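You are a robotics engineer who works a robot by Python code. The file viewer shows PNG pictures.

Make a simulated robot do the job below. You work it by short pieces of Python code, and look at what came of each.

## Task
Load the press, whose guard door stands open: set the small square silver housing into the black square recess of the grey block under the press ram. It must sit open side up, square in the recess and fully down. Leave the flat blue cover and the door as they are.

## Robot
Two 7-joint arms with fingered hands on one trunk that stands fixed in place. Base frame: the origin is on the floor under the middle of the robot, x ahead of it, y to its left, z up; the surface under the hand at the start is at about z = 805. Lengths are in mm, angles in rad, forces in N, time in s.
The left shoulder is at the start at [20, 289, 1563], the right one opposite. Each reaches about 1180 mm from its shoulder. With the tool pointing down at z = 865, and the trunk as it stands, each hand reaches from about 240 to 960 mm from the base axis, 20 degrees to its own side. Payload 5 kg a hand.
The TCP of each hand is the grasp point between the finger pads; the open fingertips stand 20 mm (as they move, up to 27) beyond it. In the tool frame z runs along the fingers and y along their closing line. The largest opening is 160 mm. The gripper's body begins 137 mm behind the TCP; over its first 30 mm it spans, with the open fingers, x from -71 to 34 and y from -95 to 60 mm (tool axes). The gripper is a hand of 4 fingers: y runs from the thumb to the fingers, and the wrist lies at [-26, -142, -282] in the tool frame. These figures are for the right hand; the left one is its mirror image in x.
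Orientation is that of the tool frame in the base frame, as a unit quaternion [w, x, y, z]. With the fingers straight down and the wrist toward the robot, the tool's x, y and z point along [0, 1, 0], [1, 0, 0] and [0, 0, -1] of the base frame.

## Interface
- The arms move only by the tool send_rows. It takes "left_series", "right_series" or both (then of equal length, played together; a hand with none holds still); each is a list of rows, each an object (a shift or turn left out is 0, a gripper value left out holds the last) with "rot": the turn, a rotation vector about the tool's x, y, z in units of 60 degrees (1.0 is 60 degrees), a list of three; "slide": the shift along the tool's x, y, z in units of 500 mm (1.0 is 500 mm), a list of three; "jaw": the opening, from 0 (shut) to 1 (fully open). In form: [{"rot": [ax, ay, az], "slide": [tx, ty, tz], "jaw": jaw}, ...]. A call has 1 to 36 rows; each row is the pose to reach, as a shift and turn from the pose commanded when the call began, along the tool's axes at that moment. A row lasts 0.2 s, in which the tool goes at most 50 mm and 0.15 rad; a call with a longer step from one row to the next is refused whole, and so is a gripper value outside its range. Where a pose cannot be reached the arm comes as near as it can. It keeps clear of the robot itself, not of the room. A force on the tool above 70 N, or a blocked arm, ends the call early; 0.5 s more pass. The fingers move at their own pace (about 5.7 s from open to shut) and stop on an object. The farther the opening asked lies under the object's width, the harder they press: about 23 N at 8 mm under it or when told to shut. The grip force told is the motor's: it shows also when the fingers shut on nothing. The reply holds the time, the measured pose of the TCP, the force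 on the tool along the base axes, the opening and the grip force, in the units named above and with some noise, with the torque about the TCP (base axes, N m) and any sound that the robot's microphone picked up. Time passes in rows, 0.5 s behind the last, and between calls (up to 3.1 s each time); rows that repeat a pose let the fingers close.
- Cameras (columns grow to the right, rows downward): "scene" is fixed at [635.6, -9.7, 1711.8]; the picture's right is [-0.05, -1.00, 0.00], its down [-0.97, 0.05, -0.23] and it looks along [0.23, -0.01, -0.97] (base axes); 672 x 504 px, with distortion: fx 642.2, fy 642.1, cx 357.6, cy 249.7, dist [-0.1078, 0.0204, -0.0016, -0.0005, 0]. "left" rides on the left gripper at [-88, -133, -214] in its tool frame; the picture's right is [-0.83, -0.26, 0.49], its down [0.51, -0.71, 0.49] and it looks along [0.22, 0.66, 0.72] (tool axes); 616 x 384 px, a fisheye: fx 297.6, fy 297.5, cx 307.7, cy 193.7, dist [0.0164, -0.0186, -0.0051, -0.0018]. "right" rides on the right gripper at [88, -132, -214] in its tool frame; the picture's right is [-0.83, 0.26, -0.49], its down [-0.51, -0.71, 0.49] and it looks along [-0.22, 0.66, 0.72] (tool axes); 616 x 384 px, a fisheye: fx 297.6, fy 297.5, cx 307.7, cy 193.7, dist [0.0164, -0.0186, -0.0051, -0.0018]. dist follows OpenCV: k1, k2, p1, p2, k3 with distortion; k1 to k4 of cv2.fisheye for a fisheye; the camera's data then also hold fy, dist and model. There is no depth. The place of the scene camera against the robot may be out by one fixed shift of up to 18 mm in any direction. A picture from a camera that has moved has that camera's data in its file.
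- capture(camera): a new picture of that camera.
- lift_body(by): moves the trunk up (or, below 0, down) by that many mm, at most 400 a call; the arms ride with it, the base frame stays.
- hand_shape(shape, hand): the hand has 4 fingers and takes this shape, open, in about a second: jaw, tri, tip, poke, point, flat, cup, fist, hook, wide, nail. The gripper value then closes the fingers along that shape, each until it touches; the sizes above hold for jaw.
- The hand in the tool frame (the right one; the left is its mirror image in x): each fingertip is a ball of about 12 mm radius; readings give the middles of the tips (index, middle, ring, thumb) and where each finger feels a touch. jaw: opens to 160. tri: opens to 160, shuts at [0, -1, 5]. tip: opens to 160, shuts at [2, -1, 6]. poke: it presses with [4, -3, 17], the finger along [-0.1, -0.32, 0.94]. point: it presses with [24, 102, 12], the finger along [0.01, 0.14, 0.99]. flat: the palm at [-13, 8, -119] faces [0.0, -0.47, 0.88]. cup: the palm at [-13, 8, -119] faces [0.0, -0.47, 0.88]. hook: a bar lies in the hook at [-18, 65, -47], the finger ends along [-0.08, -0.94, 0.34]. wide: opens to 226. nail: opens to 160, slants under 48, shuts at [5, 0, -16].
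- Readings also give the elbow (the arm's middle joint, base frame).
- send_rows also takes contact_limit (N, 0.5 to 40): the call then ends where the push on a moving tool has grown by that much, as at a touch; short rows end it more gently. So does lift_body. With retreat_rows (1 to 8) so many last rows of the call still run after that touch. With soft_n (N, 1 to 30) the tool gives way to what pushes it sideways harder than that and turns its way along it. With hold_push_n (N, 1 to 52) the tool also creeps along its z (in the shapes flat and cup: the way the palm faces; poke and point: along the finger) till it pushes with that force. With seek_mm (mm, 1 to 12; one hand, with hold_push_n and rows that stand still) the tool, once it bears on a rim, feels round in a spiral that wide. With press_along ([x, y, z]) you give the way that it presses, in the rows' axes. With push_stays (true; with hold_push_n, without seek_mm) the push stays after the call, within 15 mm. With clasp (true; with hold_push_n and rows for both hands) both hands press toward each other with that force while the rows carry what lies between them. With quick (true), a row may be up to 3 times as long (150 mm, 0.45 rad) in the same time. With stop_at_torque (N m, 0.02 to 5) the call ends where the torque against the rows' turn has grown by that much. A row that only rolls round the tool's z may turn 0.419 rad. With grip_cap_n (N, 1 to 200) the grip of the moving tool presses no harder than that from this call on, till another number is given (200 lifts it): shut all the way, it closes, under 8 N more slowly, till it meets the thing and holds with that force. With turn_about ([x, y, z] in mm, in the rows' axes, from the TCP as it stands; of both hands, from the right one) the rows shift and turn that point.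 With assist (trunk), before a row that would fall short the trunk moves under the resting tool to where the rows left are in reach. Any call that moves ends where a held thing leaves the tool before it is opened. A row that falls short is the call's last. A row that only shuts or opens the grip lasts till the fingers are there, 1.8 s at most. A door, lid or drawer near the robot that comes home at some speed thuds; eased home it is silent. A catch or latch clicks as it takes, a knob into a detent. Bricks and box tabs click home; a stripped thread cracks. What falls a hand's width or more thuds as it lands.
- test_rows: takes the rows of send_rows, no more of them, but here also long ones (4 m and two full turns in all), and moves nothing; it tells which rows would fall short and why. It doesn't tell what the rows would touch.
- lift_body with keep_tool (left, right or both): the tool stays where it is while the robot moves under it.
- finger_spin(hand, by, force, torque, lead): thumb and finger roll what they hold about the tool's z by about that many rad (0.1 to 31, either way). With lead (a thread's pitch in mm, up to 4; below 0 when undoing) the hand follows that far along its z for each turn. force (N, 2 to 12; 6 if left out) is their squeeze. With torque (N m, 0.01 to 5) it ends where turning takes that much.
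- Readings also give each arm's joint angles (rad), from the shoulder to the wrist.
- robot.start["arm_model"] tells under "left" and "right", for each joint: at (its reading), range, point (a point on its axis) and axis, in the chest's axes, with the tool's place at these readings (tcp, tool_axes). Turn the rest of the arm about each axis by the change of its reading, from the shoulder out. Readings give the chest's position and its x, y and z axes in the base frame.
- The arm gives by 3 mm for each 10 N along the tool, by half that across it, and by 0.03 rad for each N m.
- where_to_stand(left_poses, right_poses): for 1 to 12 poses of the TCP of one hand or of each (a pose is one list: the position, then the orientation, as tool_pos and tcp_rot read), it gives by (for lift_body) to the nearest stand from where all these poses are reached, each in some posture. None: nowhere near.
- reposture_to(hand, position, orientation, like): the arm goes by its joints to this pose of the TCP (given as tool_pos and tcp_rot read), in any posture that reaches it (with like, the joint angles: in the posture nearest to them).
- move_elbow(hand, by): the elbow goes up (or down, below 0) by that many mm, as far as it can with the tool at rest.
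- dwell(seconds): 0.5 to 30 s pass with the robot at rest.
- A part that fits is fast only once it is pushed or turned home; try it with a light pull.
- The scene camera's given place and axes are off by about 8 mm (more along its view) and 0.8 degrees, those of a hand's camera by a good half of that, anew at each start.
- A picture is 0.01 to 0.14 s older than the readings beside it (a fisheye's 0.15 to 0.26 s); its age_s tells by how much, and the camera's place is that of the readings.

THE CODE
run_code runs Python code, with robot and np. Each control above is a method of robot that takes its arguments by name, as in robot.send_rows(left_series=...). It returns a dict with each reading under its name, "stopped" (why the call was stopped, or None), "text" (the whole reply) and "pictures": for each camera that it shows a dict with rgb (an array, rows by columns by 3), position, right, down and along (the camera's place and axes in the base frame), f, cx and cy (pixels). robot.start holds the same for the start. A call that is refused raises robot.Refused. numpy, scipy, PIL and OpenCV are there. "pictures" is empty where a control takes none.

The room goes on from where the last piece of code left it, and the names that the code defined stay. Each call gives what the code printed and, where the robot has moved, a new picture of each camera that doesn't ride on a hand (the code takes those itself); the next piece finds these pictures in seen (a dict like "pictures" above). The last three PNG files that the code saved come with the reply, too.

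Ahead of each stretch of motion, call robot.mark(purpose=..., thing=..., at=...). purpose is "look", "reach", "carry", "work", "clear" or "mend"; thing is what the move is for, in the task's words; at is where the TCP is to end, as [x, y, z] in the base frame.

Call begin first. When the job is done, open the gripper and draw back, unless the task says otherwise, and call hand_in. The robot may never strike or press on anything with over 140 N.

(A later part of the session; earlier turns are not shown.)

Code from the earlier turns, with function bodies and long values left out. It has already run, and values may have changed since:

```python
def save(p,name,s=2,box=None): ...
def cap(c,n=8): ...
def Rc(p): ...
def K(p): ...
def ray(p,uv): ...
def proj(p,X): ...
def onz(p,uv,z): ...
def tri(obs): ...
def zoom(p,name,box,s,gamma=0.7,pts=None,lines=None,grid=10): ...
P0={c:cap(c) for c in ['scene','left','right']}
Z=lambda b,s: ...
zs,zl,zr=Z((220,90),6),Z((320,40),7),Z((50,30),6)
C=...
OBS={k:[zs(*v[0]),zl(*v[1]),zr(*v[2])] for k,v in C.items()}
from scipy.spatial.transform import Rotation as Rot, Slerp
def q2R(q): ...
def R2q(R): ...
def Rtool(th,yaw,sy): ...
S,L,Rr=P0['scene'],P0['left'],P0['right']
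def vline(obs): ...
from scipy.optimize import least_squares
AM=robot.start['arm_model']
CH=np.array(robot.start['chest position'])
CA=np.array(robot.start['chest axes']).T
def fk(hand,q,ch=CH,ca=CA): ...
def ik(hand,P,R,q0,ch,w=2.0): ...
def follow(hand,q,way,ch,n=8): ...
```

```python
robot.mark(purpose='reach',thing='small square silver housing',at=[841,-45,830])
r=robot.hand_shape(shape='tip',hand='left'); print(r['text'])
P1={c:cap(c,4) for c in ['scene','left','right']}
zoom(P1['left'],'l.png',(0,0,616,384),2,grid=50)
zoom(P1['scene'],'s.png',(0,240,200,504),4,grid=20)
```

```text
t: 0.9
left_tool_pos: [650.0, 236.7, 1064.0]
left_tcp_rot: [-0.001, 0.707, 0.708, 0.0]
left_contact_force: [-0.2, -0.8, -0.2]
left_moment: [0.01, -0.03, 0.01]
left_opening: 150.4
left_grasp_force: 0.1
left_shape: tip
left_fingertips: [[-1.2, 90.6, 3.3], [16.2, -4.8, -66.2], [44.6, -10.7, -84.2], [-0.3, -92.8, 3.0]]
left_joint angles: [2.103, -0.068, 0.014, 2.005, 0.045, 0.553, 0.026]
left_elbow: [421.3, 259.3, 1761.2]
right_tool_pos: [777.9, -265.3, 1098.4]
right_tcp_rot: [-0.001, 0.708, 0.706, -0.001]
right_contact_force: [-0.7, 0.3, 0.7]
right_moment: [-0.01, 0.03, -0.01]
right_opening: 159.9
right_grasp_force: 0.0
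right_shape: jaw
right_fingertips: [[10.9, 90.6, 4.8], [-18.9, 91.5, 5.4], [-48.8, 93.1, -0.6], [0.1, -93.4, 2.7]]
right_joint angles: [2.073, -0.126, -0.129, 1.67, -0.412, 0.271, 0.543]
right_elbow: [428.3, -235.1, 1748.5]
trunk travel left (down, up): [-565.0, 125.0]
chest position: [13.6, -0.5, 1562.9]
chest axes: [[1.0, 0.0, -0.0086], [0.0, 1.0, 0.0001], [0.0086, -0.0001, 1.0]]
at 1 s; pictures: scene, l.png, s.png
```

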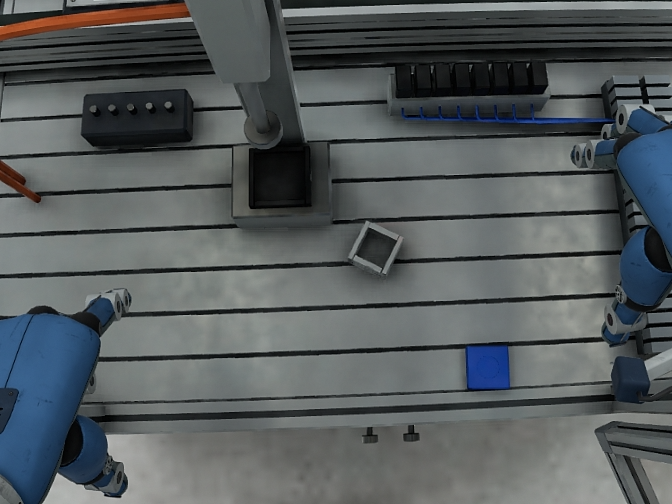

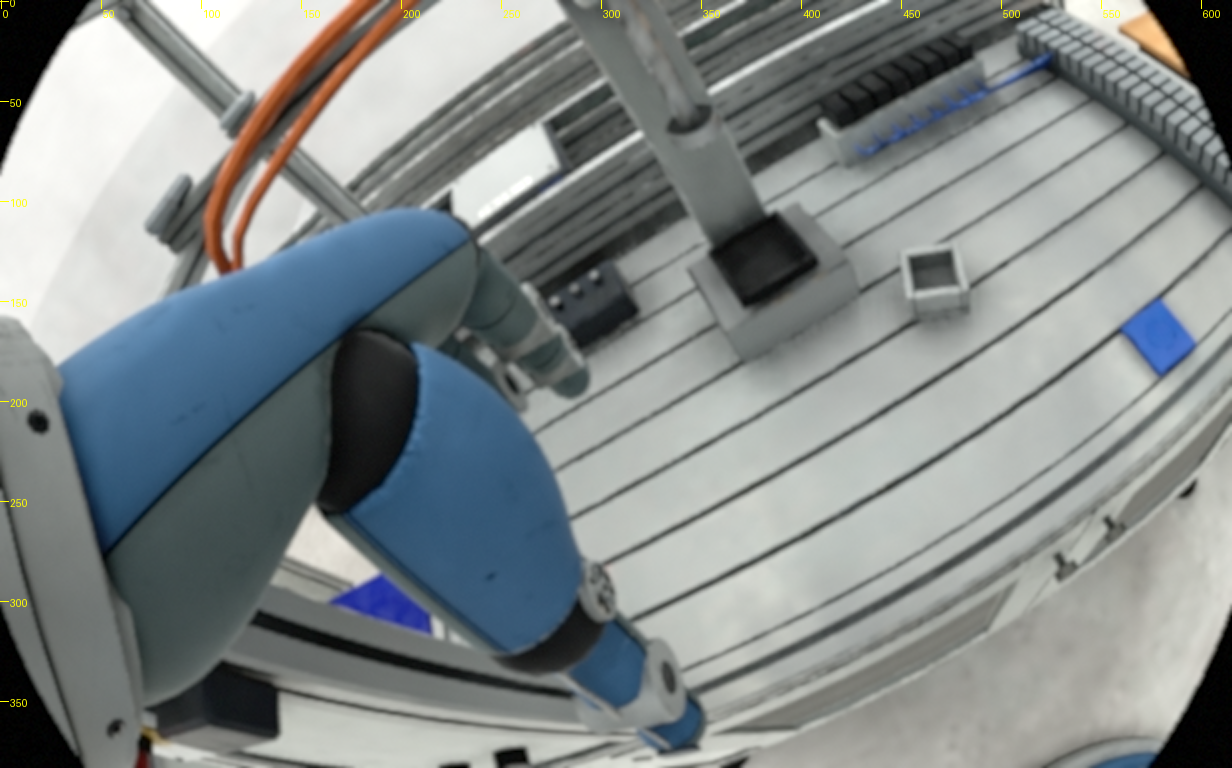

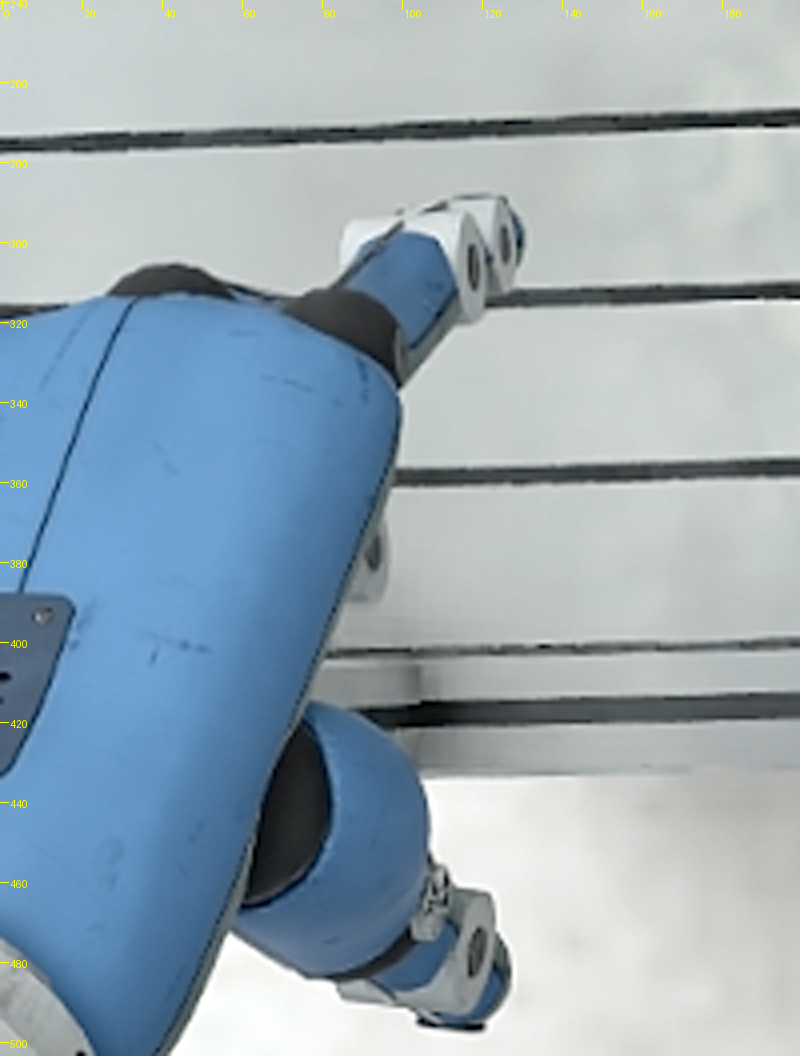

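```python
robot.mark(purpose='reach',thing='small square silver housing',at=[841,-45,830])
def brief(r,h='left'):
    print('t',r['t'],'stop',r['stopped'],'pos',r[h+'_tool_pos'],'q',r[h+'_tcp_rot'],'F',r[h+'_contact_force'],'M',r[h+'_moment'],'open',r[h+'_opening'],'grip',r[h+'_grasp_force'])
    print('  tips',r[h+'_fingertips'],'joints',r[h+'_joint angles'],'elbows',r['left_elbow'],r['right_elbow'],'right',r['right_tool_pos'],'chest',r['chest position'])
r=robot.lift_body(by=-110); brief(r)
r=robot.lift_body(by=-120,keep_tool='both'); brief(r)
def mkrows(P0_,R0_,poses,jaws=None):
    rows=[]
    for i,(P,R) in enumerate(poses):
        d={'rot':[float(v) for v in Rot.from_matrix(R0_.T@R).as_rotvec()/(np.pi/3)],'slide':[float(v) for v in R0_.T@(np.array(P)-P0_)/500]}
        if jaws is not None and jaws[i] is not None: d['jaw']=float(jaws[i])
        rows.append(d)
    return rows
Pc=np.array(r['left_tool_pos']); Rcur=q2R(r['left_tcp_rot'])
TH=40
t=robot.test_rows(left_series=mkrows(Pc,Rcur,[([815,-31,890],Rtool(TH,-28,1)),([839,-44,828],Rtool(TH,-28,1)),([839,-44,905],Rtool(TH,-28,1)),([940,85,905],Rtool(TH,0,1)),([940,85,878],Rtool(TH,0,1)),([955,85,870],Rtool(TH,0,1))]))
print(t['text'])
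```

```text
t 3.5 stop None pos [649.4, 236.5, 954.9] q [-0.001, 0.707, 0.707, 0.0] F [-0.2, -1.1, 0.4] M [-0.01, -0.01, 0.0] open 150.4 grip 0.1
  tips [[-1.2, 90.6, 3.3], [15.8, -5.8, -73.0], [45.0, -11.2, -87.4], [-0.3, -92.8, 3.0]] joints [2.103, -0.065, 0.014, 2.002, 0.044, 0.552, 0.026] elbows [422.2, 257.9, 1649.6] [423.5, -235.1, 1635.8] right [777.7, -264.0, 988.9] chest [12.2, 1.1, 1451.4]
t 5.8 stop None pos [650.9, 235.9, 955.6] q [-0.001, 0.707, 0.707, 0.0] F [0.1, 0.7, 0.4] M [0.01, -0.02, 0.0] open 150.4 grip 0.1
  tips [[-1.2, 90.6, 3.3], [15.8, -5.8, -73.0], [45.0, -11.2, -87.4], [-0.3, -92.8, 3.0]] joints [2.372, -0.059, 0.024, 2.101, 0.042, 0.382, 0.024] elbows [357.3, 262.2, 1630.4] [378.0, -268.6, 1604.7] right [777.9, -264.8, 989.1] chest [10.5, -0.4, 1332.1]
every row is in reach
left fingertips at the last pose, as now bent (base frame): [[957.0, 176.0, 868.0], [894.0, 81.0, 916.0], [863.0, 75.0, 908.0], [956.0, -8.0, 869.0]]
at 6 s; pictures: scene
```

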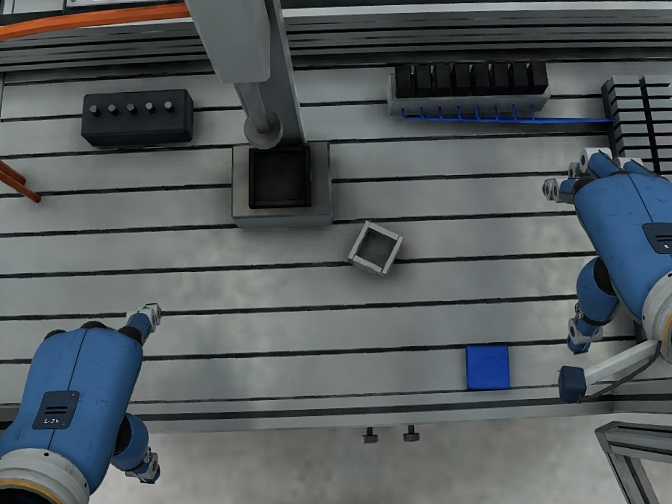

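```python
P2={c:cap(c,8) for c in ['scene','left','right']}
for c in ['left','right']:
    print(c,P2[c]['position'],proj(P2[c],[[841,-45,830],[942,85,864],[888,155,800],[996,155,850],[941,85,1032]]))
def boxat(p,X,m=12):
    uv=proj(p,X); H,W=p['rgb'].shape[:2]
    return (int(max(0,uv[:,0].min()-m)),int(max(0,uv[:,1].min()-m)),int(min(W,uv[:,0].max()+m)),int(min(H,uv[:,1].max()+m)))
XX=[[800,-58,800],[854,-85,800],[854,-85,830],[888,155,800],[888,155,850],[996,155,850],[996,16,850]]
for c in ['left','right']:
    b=boxat(P2[c],XX); print(b); zoom(P2[c],c+'.png',b,7,gamma=0.6)
```

```text
left [ 518.4  147.8 1168.6] [[459.79  92.79]
 [360.59  86.87]
 [352.15 148.74]
 [320.96  98.94]
 [314.42   5.06]]
right [ 645.3 -177.3 1203.6] [[134.9  177.02]
 [114.41  82.12]
 [ 67.36 109.93]
 [108.11  57.69]
 [127.86 -12.46]]
(308, 49, 495, 160)
(53, 45, 175, 224)
at 9 s; pictures: left.png, right.png
```

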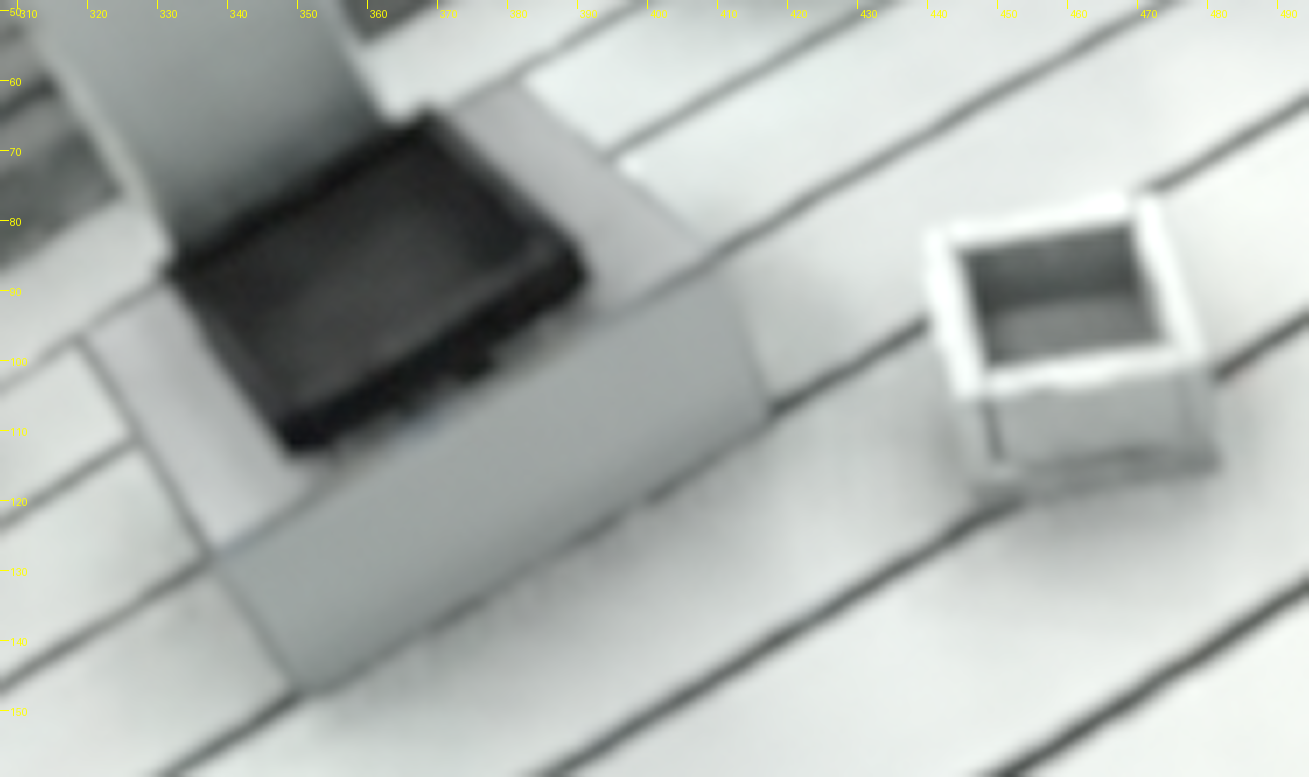

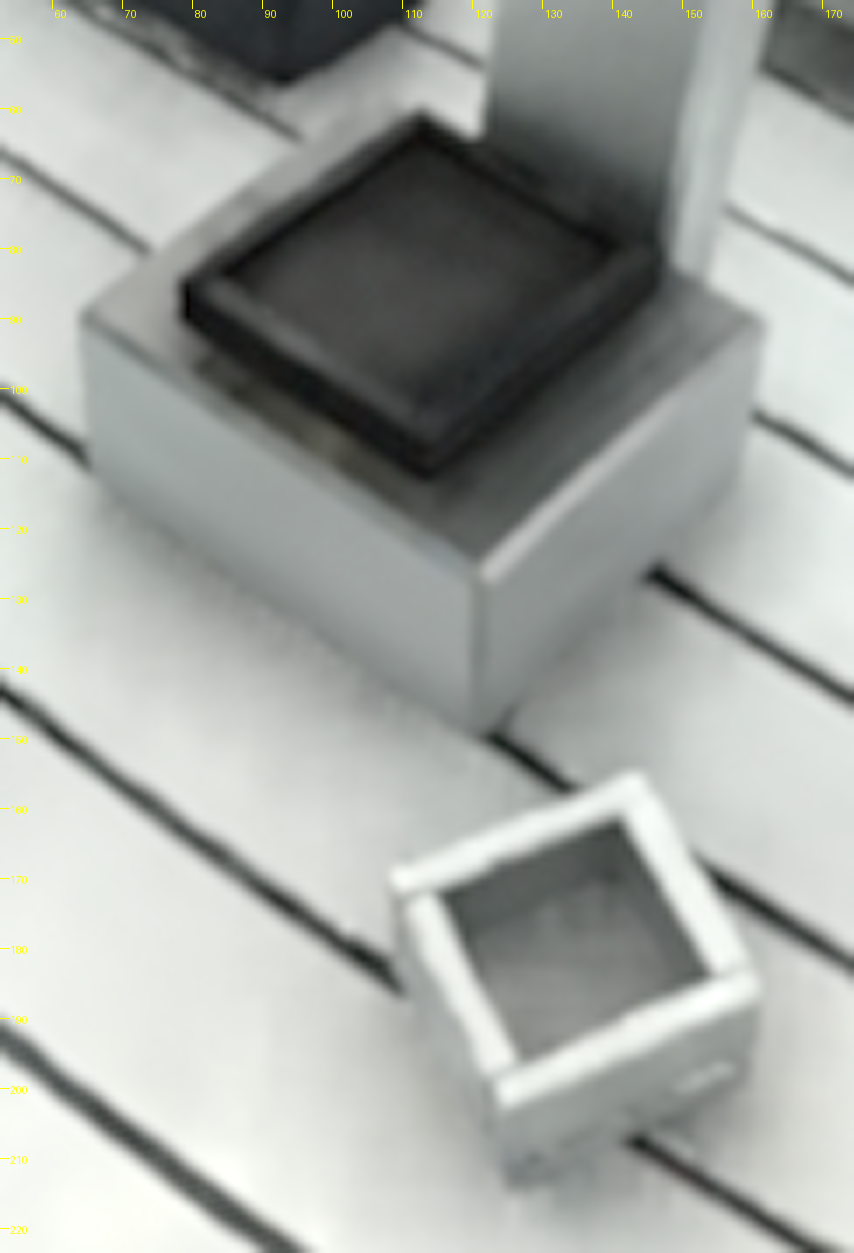

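```python
zl2,zr2=Z((308,49),7),Z((53,45),7)
OB=[]
for k,v in OBS.items():
    if k=='ram': continue
    for c,uv in zip(['scene','left','right'],v): OB.append((c,P0[c],k,uv))
for k,xy in {'hA':(922,230),'hB':(1155,188),'hC':(1208,365),'hD':(955,400),'h0C':(1222,468),'h0D':(975,502),'bFL':(75,340),'bFR':(517,78),'bNR':(728,255),'bNL':(215,562),'b0NR':(773,420),'b0NL':(312,702),'rFL':(160,268),'rFR':(432,106),'rNR':(575,238),'rNL':(275,425),'r0NL':(290,460),'r0NR':(592,285)}.items(): OB.append(('left',P2['left'],k,zl2(*xy)))
for k,xy in {'hA':(638,770),'hB':(763,990),'hC':(500,1108),'hD':(388,872),'h0C':(508,1195),'h0B':(750,1088),'bFR':(766,320),'bNR':(483,580),'bNL':(79,315),'b0NR':(482,742),'b0NL':(90,470),'rFL':(420,107),'rFR':(668,245),'rNR':(425,440),'rNL':(181,283),'r0NL':(184,320),'r0NR':(428,483),'iFL':(420,145),'iFR':(622,245),'iNL':(222,278)}.items(): OB.append(('right',P2['right'],k,zr2(*xy)))
for k,xy in {'iFL':(203,378),'iFR':(507,364),'iNR':(513,653),'iNL':(205,665),'r0NL':(184,714),'r0NR':(550,698)}.items(): OB.append(('scene',P0['scene'],k,zs(*xy)))
names=['zt','bx','by','byaw','bhx','bhy','bz','ro','ri','rz','hx','hy','hyaw','hh','hz']
x0=np.r_[[802,942,85,0,54,69,850,42,35,864,841,-45,-28,29,830],np.zeros(18)]
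SG={'FL':(1,1),'FR':(1,-1),'NR':(-1,-1),'NL':(-1,1),'A':(1,1),'B':(1,-1),'C':(-1,-1),'D':(-1,1)}
def pt(m,k):
    if not isinstance(k,str): return np.array(k,float)
    def sq(cx,cy,yaw,a,b,z,s):
        c_,s_=np.cos(np.radians(yaw)),np.sin(np.radians(yaw)); u,v=a*s[0],b*s[1]
        return np.array([cx+c_*u-s_*v,cy+s_*u+c_*v,z])
    if k[0]=='h': return sq(m['hx'],m['hy'],m['hyaw'],m['hh'],m['hh'],m['zt'] if k[1]=='0' else m['hz'],SG[k[-1]])
    s=SG[k[-2:]]
    if k[0]=='b': return sq(m['bx'],m['by'],m['byaw'],m['bhx'],m['bhy'],m['zt'] if k[1]=='0' else m['bz'],s)
    a=m['ro'] if k[0]=='r' else m['ri']
    return sq(m['bx'],m['by'],m['byaw'],a,a,m['bz'] if k[1]=='0' else m['rz'],s)
CI={'scene':0,'left':1,'right':2}
def corr(c,p,x=None):
    x=XS if x is None else x
    e=x[15+6*CI[c]:21+6*CI[c]]; R=Rc(p); q=dict(p)
    q['position']=p['position']+R@e[:3]; R2=R@Rot.from_rotvec(np.radians(e[3:])).as_matrix()
    q['right'],q['down'],q['along']=R2.T; return q
def fit(verbose=True):
    global XS,M
    sig=np.r_[[10,10,12],[.6]*3,[3]*3,[.35]*3,[3]*3,[.35]*3]
    def f(x):
        m=dict(zip(names,x)); cache={}; res=[]
        for c,p,k,uv in OB:
            if id(p) not in cache: cache[id(p)]=corr(c,p,x)
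            res.append((proj(cache[id(p)],pt(m,k))[0]-uv)/0.7)
        return np.r_[np.concatenate(res),x[15:]/sig,(m['zt']-805)/4]
    s=least_squares(f,x0,loss='soft_l1',f_scale=2); XS=s.x; M=dict(zip(names,XS))
    sd=np.sqrt(np.diag(np.linalg.inv(s.jac.T@s.jac)))
    print({k:(round(float(v),1),round(float(d),1)) for k,v,d in zip(names,XS,sd)}); print(XS[15:].reshape(3,6))
    e=s.fun[:2*len(OB)].reshape(-1,2)*.7; print('rms',e.std(),[(o[0],o[2],ee.round(1)) for o,ee in zip(OB,e) if np.abs(ee).max()>1.3])
fit()
def wire(p,keys,m=None,close=True):
    X=[pt(m or M,k) for k in keys]
    if close: X.append(X[0])
    return np.concatenate([proj(p,np.linspace(a,b,8)) for a,b in zip(X[:-1],X[1:])])
Q=['FL','FR','NR','NL']
def model_lines(p,h=True):
    L=[wire(p,[a+k for k in Q]) for a in ['b','r','i']]
    if h: L+=[wire(p,[a+k for k in 'ABCD']) for a in ['h','h0']]
    return L
def ball(p,X,rad=12):
    d=X-p['position']; d/=np.linalg.norm(d); a=np.cross(d,[0.3,0.1,1]); a/=np.linalg.norm(a); b=np.cross(d,a)
    t=np.linspace(0,2*np.pi,30); return proj(p,X+rad*(np.outer(np.cos(t),a)+np.outer(np.sin(t),b)))
def tips(r,h='left'): return np.array(r[h+'_tool_pos'])+np.array(r[h+'_fingertips'])@q2R(r[h+'_tcp_rot']).T
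r2=r
p=corr('left',P2['left']); zoom(p,'l.png',(230,40,500,384),4,lines=model_lines(p)+[ball(p,X) for X in tips(r)[[0,3]]])
p=corr('scene',P2['scene']); zoom(p,'s.png',(100,130,640,504),3,grid=50,lines=model_lines(p)+[ball(p,X) for X in tips(r)[[0,3]]]+[ball(p,X) for X in tips(r,'right')[[0,3]]])
```

```text
{'zt': (809.9, 2.5), 'bx': (932.3, 3.5), 'by': (83.5, 2.9), 'byaw': (-0.1, 0.3), 'bhx': (52.8, 0.5), 'bhy': (67.7, 0.4), 'bz': (862.7, 2.4), 'ro': (40.9, 0.3), 'ri': (34.4, 0.4), 'rz': (876.9, 2.4), 'hx': (833.8, 3.0), 'hy': (-44.4, 2.7), 'hyaw': (-28.2, 0.4), 'hh': (28.9, 0.2), 'hz': (843.2, 2.5)}
[[ 2.37  2.08  6.07 -0.19 -0.18 -0.32]
 [ 1.85 -0.81  0.2   0.11  0.28 -0.08]
 [-2.62 -0.29  0.43  0.27 -0.18  0.38]]
rms 0.540658432386583 [('left', 'hD', array([-0. , -1.3])), ('right', 'b0NR', array([-0. ,  1.6])), ('right', 'h0B', array([-0.1, -1.9])), ('right', 'r0NL', array([-0.2,  1.4])), ('right', 'iFL', array([ 0.2, -1.9]))]
at 9 s; pictures: l.png, s.png
```

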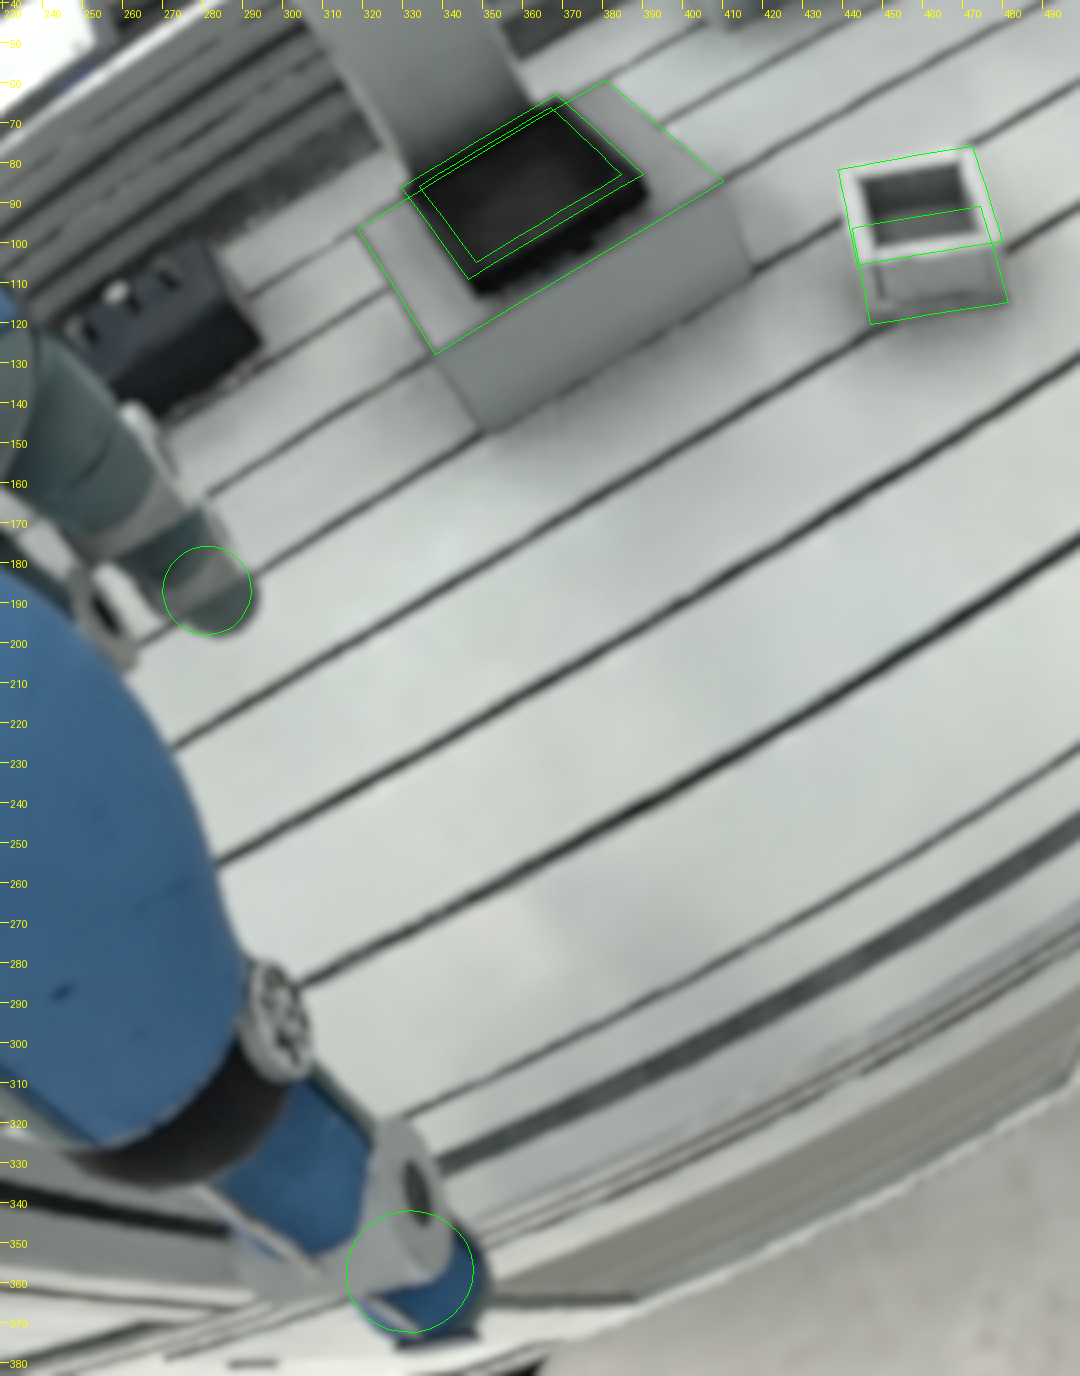

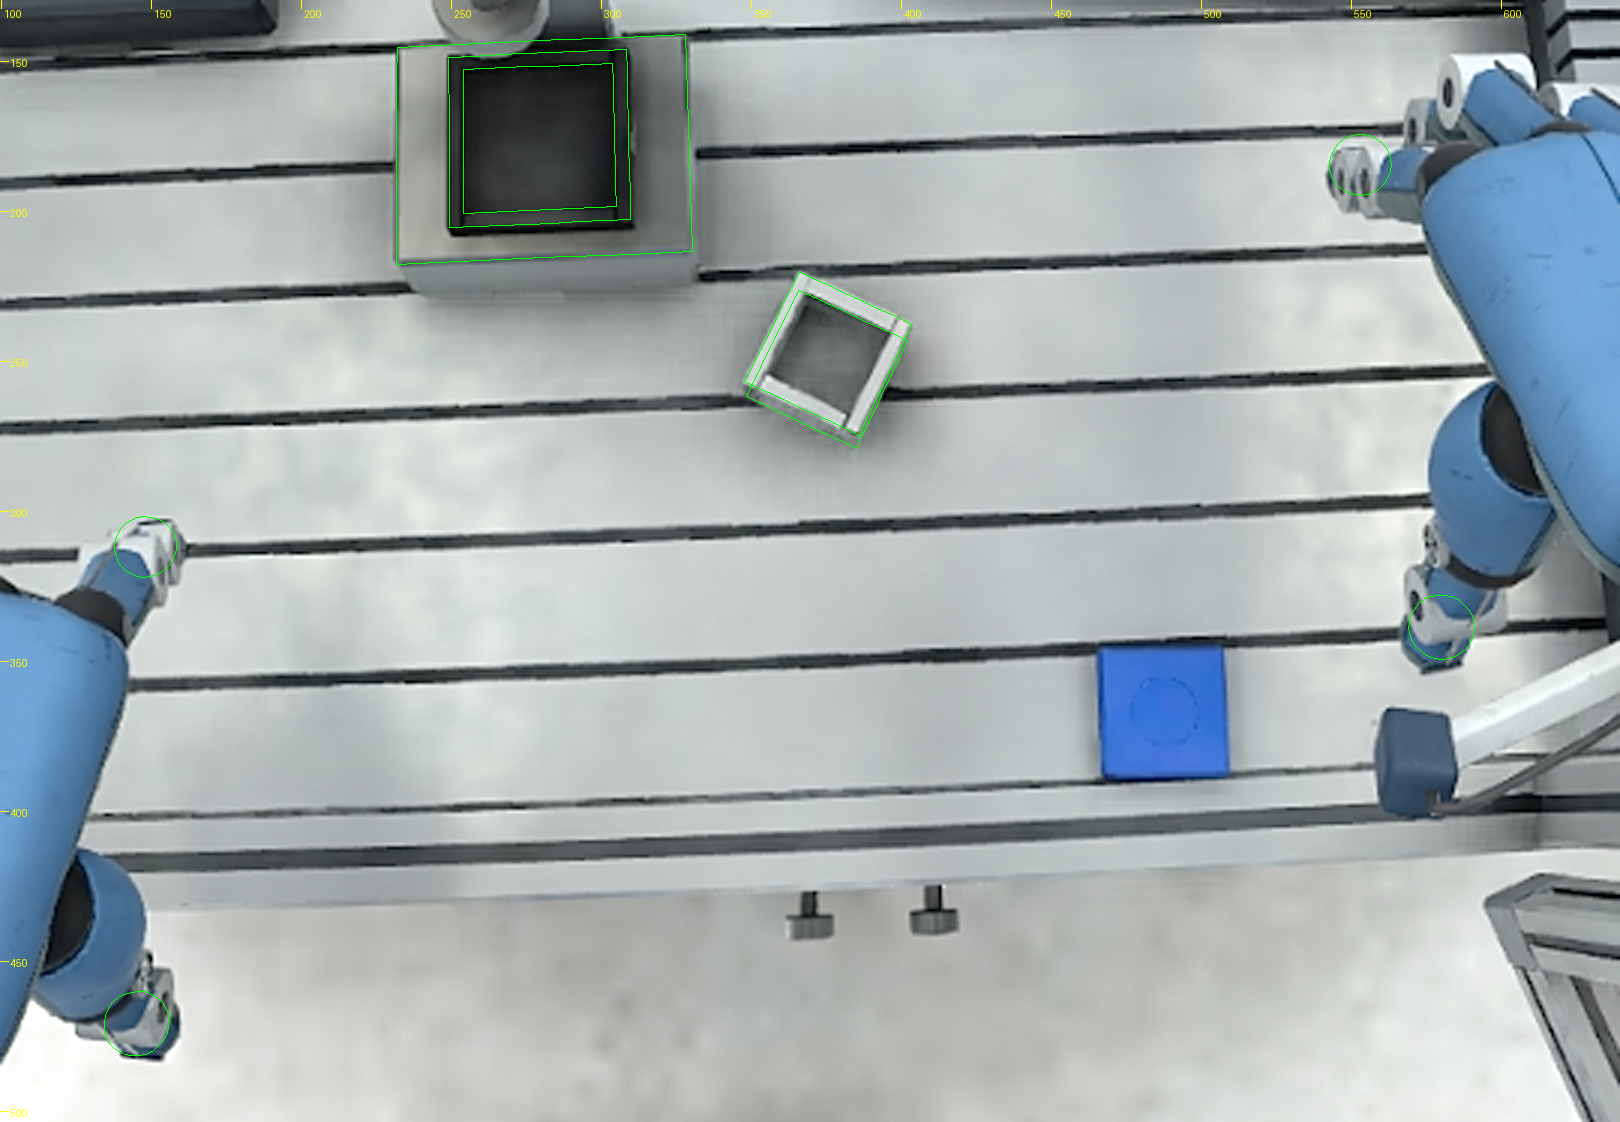

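```python
CMD=[np.array([650.5,236.3,955.2]),q2R([0,.7071,.7071,0])]
def line(P1_,R1_,n,P=None,R=None):
    P=CMD[0] if P is None else P; R=CMD[1] if R is None else R
    sl=Slerp([0,1],Rot.from_matrix([R,R1_])); u=np.linspace(0,1,n+1)[1:]; s=np.clip(3*u**2-2*u**3,0,1)
    return [(P+(np.array(P1_,float)-P)*a,sl(a).as_matrix()) for a in s]
def go(poses,jaws=None,**kw):
    if jaws is not None and np.isscalar(jaws): jaws=[jaws]*len(poses)
    r=robot.send_rows(left_series=mkrows(CMD[0],CMD[1],poses,jaws),**kw)
    if r['stopped'] is None and 'hold_push_n' not in kw: CMD[0],CMD[1]=np.array(poses[-1][0],float),poses[-1][1]
    else: CMD[0],CMD[1]=np.array(r['left_tool_pos']),q2R(r['left_tcp_rot'])
    brief(r); print('  err',np.array(r['left_tool_pos'])-poses[-1][0],np.degrees(Rot.from_matrix(q2R(r['left_tcp_rot'])@poses[-1][1].T).as_rotvec()))
    return r
robot.mark(purpose='reach',thing='small square silver housing',at=[831,-43,840])
r3=go(line([808,-31,890],Rtool(TH,-28.2,1),15),0.55)
print(r3['text'])
P3={c:cap(c,8) for c in ['scene','right','left']}
p=corr('left',P3['left']); zoom(p,'l.png',(0,0,616,384),2,grid=50,lines=model_lines(p)+[ball(p,X) for X in tips(r3)[[0,3]]])
p=corr('right',P3['right']); zoom(p,'r.png',(0,0,616,384),2,grid=50,lines=model_lines(p)+[ball(p,X) for X in tips(r3)[[0,3]]])
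```

```text
t 12.6 stop None pos [807.9, -31.8, 890.0] q [0.33, 0.228, 0.912, -0.083] F [0.4, -0.5, 0.0] M [-0.02, -0.01, 0.01] open 86.6 grip 0.0
  tips [[-0.3, 55.5, 6.4], [15.5, -6.8, -74.3], [45.0, -11.2, -87.4], [-0.1, -57.8, 4.8]] joints [1.827, -0.206, 0.597, 1.482, 1.038, 1.093, 0.218] elbows [449.2, 177.0, 1417.3] [373.8, -267.9, 1606.9] right [777.8, -266.1, 987.3] chest [11.9, -1.8, 1333.4]
  err [-0.1 -0.8  0. ] [0.05 0.2  0.11]
t: 12.6
left_tool_pos: [807.9, -31.8, 890.0]
left_tcp_rot: [0.33, 0.228, 0.912, -0.083]
left_contact_force: [0.4, -0.5, 0.0]
left_moment: [-0.02, -0.01, 0.01]
left_opening: 86.6
left_grasp_force: 0.0
left_shape: tip
left_fingertips: [[-0.3, 55.5, 6.4], [15.5, -6.8, -74.3], [45.0, -11.2, -87.4], [-0.1, -57.8, 4.8]]
left_joint angles: [1.827, -0.206, 0.597, 1.482, 1.038, 1.093, 0.218]
left_elbow: [449.2, 177.0, 1417.3]
right_tool_pos: [777.8, -266.1, 987.3]
right_tcp_rot: [-0.001, 0.708, 0.706, -0.001]
right_contact_force: [0.1, -0.4, -0.2]
right_moment: [-0.02, -0.01, 0.02]
right_opening: 159.9
right_grasp_force: 0.1
right_shape: jaw
right_fingertips: [[10.9, 90.6, 4.8], [-18.9, 91.5, 5.4], [-48.8, 93.1, -0.6], [0.1, -93.4, 2.7]]
right_joint angles: [2.306, -0.051, -0.049, 1.744, -0.515, 0.105, 0.559]
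right_elbow: [373.8, -267.9, 1606.9]
left joints allow a turn about the tool's z of: [4.538, -6.283]
trunk travel left (down, up): [-335.0, 355.0]
chest position: [11.9, -1.8, 1333.4]
chest axes: [[1.0, 0.0, -0.0088], [0.0, 1.0, 0.0015], [0.0088, -0.0015, 1.0]]
at 13 s; pictures: scene, l.png, r.png
```

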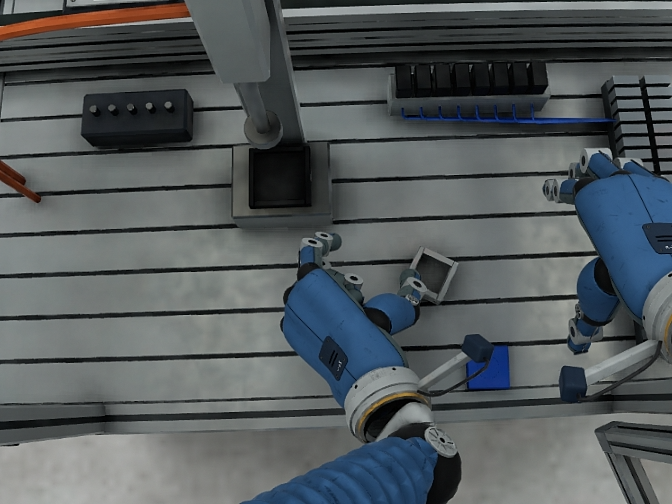

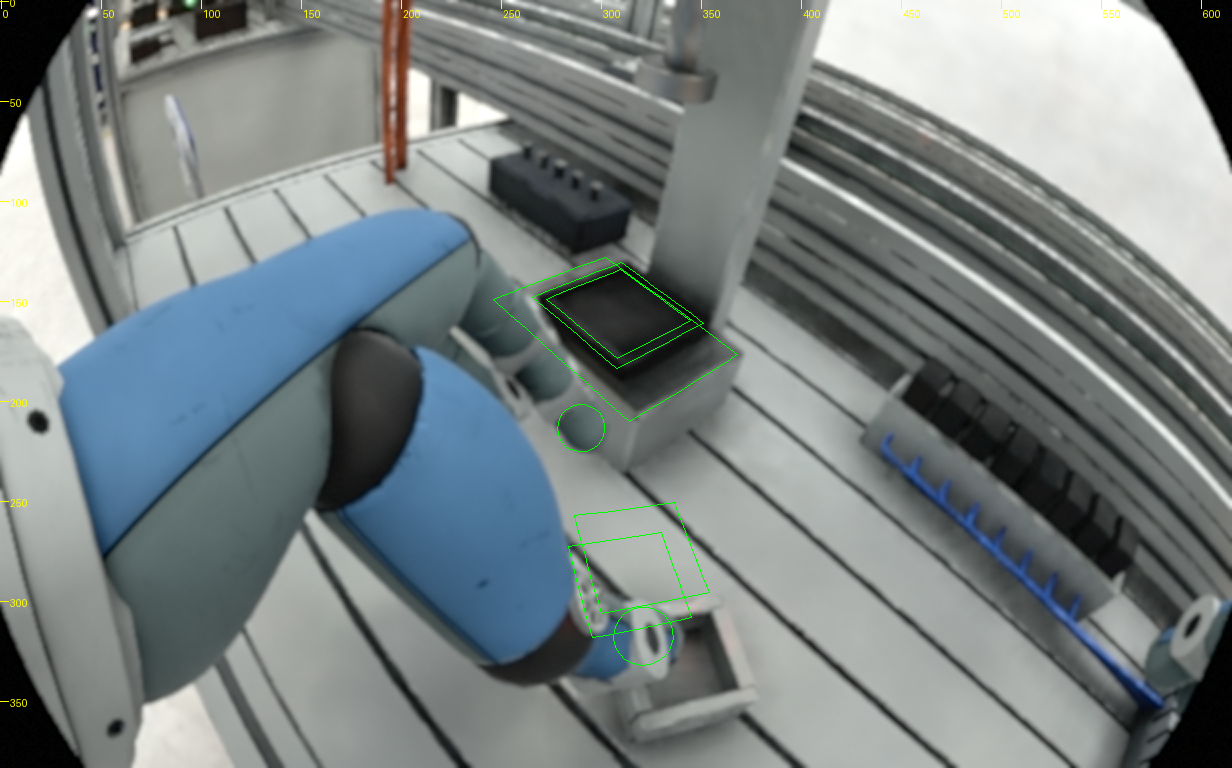

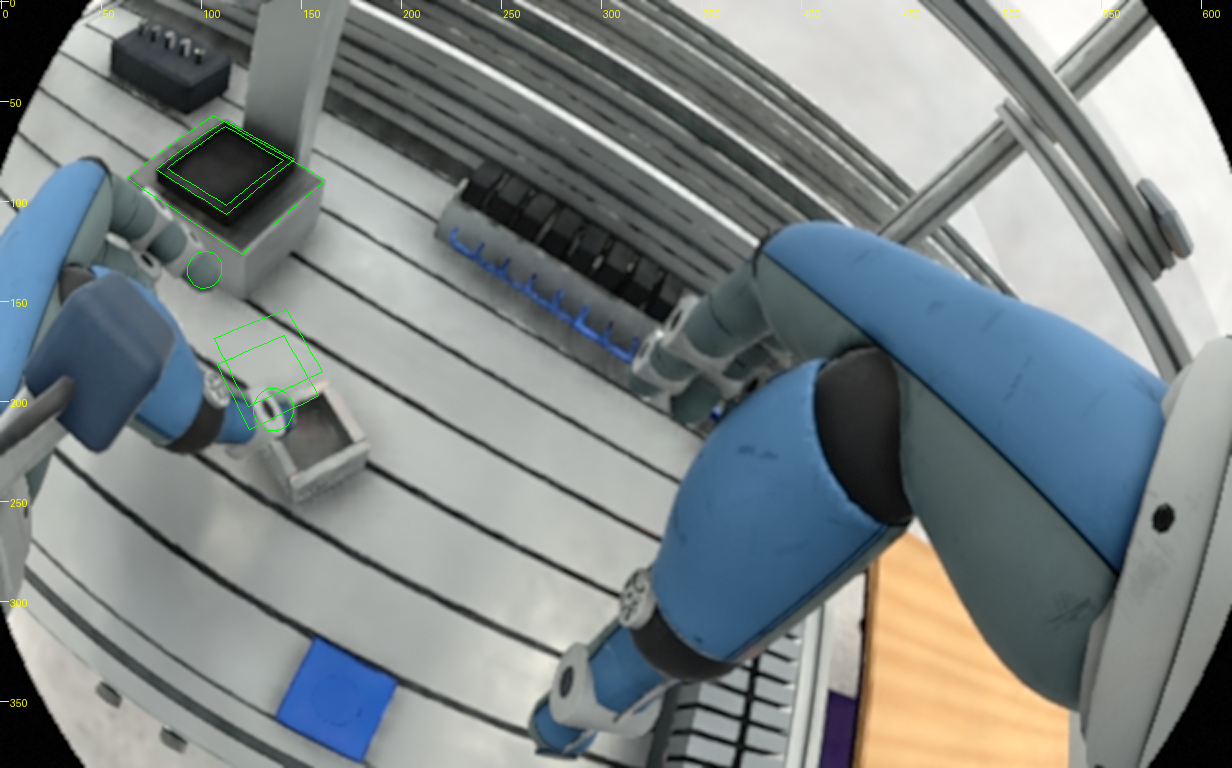

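```python
P3={c:cap(c,8) for c in ['scene','right','left']}
zoom(P3['scene'],'s.png',(380,230,480,320),10)
zoom(P3['left'],'l.png',(240,115,400,384),5,gamma=.6)
zoom(P3['right'],'r.png',(100,170,200,265),10)
```

```text
at 13 s; pictures: s.png, l.png, r.png
```

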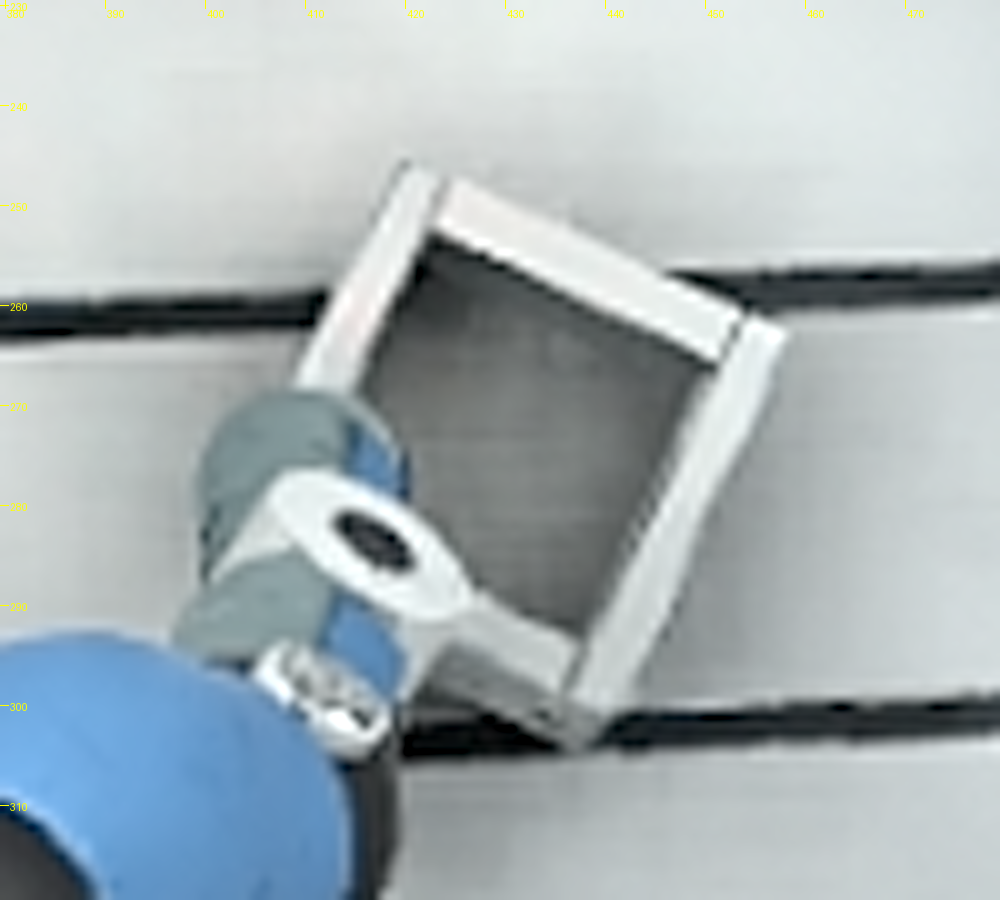

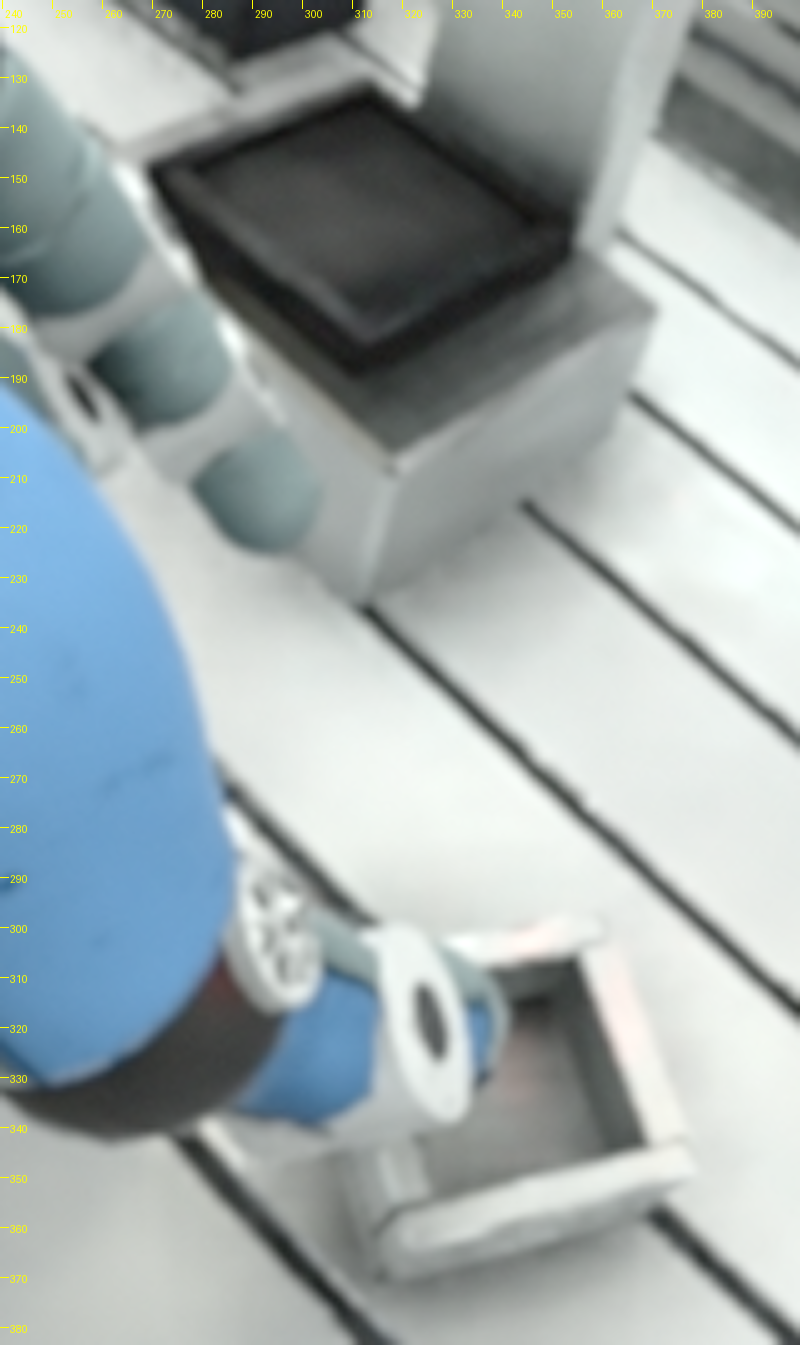

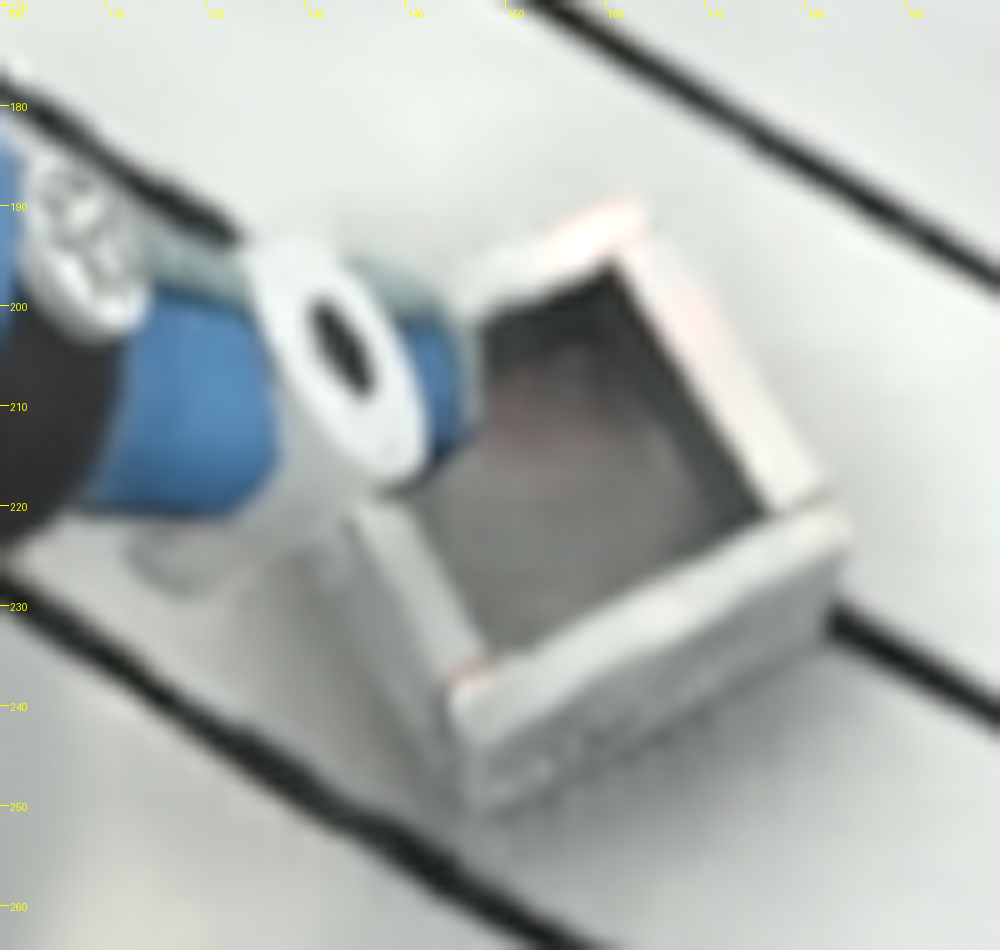

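```python
names=names[:15]; EX={'gx':795,'gy':-115,'gyaw':-28}
_pt=pt
def pt(m,k):
    if isinstance(k,str) and k[0]=='g':
        return _pt({**m,'hx':m['gx'],'hy':m['gy'],'hyaw':m['gyaw']},'h'+k[1:])
    return _pt(m,k)
def fit():
    global XS,M
    sig=np.r_[[10,10,12],[.6]*3,[3]*3,[.35]*3,[3]*3,[.35]*3]
    mk=lambda x:{**dict(zip(names,x)),**dict(zip(EX,x[33:]))}
    def f(x):
        m=mk(x); cache={}; res=[]
        for c,p,k,uv in OB:
            if id(p) not in cache: cache[id(p)]=corr(c,p,x)
            res.append((proj(cache[id(p)],pt(m,k))[0]-uv)/0.7)
        return np.r_[np.concatenate(res),x[15:33]/sig,(m['zt']-805)/4]
    s=least_squares(f,np.r_[x0,list(EX.values())],loss='soft_l1',f_scale=2); XS=s.x; M=mk(XS)
    sd=mk(np.sqrt(np.diag(np.linalg.inv(s.jac.T@s.jac))))
    print({k:(round(float(M[k]),1),round(float(sd[k]),1)) for k in M}); print(XS[15:33].reshape(3,6))
    e=s.fun[:2*len(OB)].reshape(-1,2)*.7; print('rms',e.std(),[(o[0],o[2],ee.round(1)) for o,ee in zip(OB,e) if np.abs(ee).max()>1.3])
za,zb,zc=Z((380,230),10),Z((240,115),5),Z((100,170),10)
for k,xy in {'gA':(405,158),'gB':(792,333),'gC':(608,715),'g0C':(578,755)}.items(): OB.append(('scene',P3['scene'],k,za(*xy)))
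for k,xy in {'gA':(598,912),'gB':(700,1178),'gC':(385,1255),'bFR':(660,310),'bNR':(395,472),'b0NR':(358,608),'b0FR':(613,432),'rFL':(368,78),'rFR':(578,228),'rNR':(365,345),'rNL':(143,165),'r0NR':(358,380),'iNR':(368,315)}.items(): OB.append(('left',P3['left'],k,zb(*xy)))
for k,xy in {'gA':(635,195),'gB':(858,530),'gC':(462,735),'g0C':(478,815),'g0B':(830,635)}.items(): OB.append(('right',P3['right'],k,zc(*xy)))
T3=tips(r3)
OB.append(('left',P3['left'],T3[0],zb(258,490))); OB.append(('scene',P3['scene'],T3[3],za(303,493)))
fit()
def ml(p,a='g'): return model_lines(p,False)+[wire(p,[b+k for k in 'ABCD']) for b in [a,a+'0']]
p=corr('scene',P3['scene']); zoom(p,'s.png',(220,130,480,320),5,lines=ml(p)+[ball(p,X) for X in T3[[0,3]]])
p=corr('left',P3['left']); zoom(p,'l.png',(240,115,400,384),5,lines=ml(p)+[ball(p,X) for X in T3[[0,3]]])
p=corr('right',P3['right']); zoom(p,'r.png',(50,50,200,265),6,lines=ml(p)+[ball(p,X) for X in T3[[0,3]]])
print('ram',tri([(corr(c,P0[c]),uv) for c,uv in zip(['scene','left','right'],OBS['ram'])]))
```

```text
{'zt': (809.9, 1.8), 'bx': (937.0, 1.1), 'by': (84.6, 0.7), 'byaw': (0.1, 0.2), 'bhx': (53.5, 0.3), 'bhy': (68.4, 0.3), 'bz': (862.1, 1.7), 'ro': (41.4, 0.2), 'ri': (34.6, 0.3), 'rz': (876.2, 1.6), 'hx': (836.9, 1.1), 'hy': (-44.4, 0.8), 'hyaw': (-28.3, 0.4), 'hh': (29.3, 0.2), 'hz': (843.4, 1.9), 'gx': (804.8, 1.2), 'gy': (-102.2, 0.9), 'gyaw': (-28.6, 0.6)}
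[[12.01  6.35 13.49  0.41 -0.9  -0.48]
 [ 1.8   0.85 -3.63  0.3  -0.07 -0.28]
 [-0.45  1.51 -1.14  0.47 -0.07  0.76]]
rms 1.516966658456125 [('scene', 'hA', array([1.4, 0.8])), ('scene', 'hB', array([1.8, 2.1])), ('scene', 'hC', array([1.5, 2.1])), ('left', 'hD', array([-0.3, -1.6])), ('right', 'hD', array([-0.3, -1.6])), ('scene', 'h0C', array([1.4, 2.5])), ('left', 'bFL', array([1.3, 0. ])), ('left', 'r0NL', array([1.3, 1.2])), ('right', 'h0B', array([ 0.1, -2.6])), ('right', 'r0NL', array([-0.2,  1.6])), ('right', 'iFL', array([ 0. , -1.3])), ('scene', 'gA', array([-9.7, -3.5])), ('scene', 'gB', array([-9.6, -2.6])), ('scene', 'gC', array([-9.3, -2.6])), ('scene', 'g0C', array([-8.6, -2.8])), ('left', 'gA', array([0. , 2.4])), ('left', 'gC', array([4.1, 1. ])), ('left', 'rNL', array([ 1.8, -0.5])), ('right', 'gB', array([-0.2,  1.4])), ('right', 'gC', array([1.3, 1.5])), ('right', 'g0C', array([-0.6,  2.5]))]
ram (array([ 935.5 ,   83.37, 1040.33]), [array([-1.2, -1. ]), array([1.7, 0.4]), array([-0.2, -0.7])])
at 13 s; pictures: s.png, l.png, r.png
```

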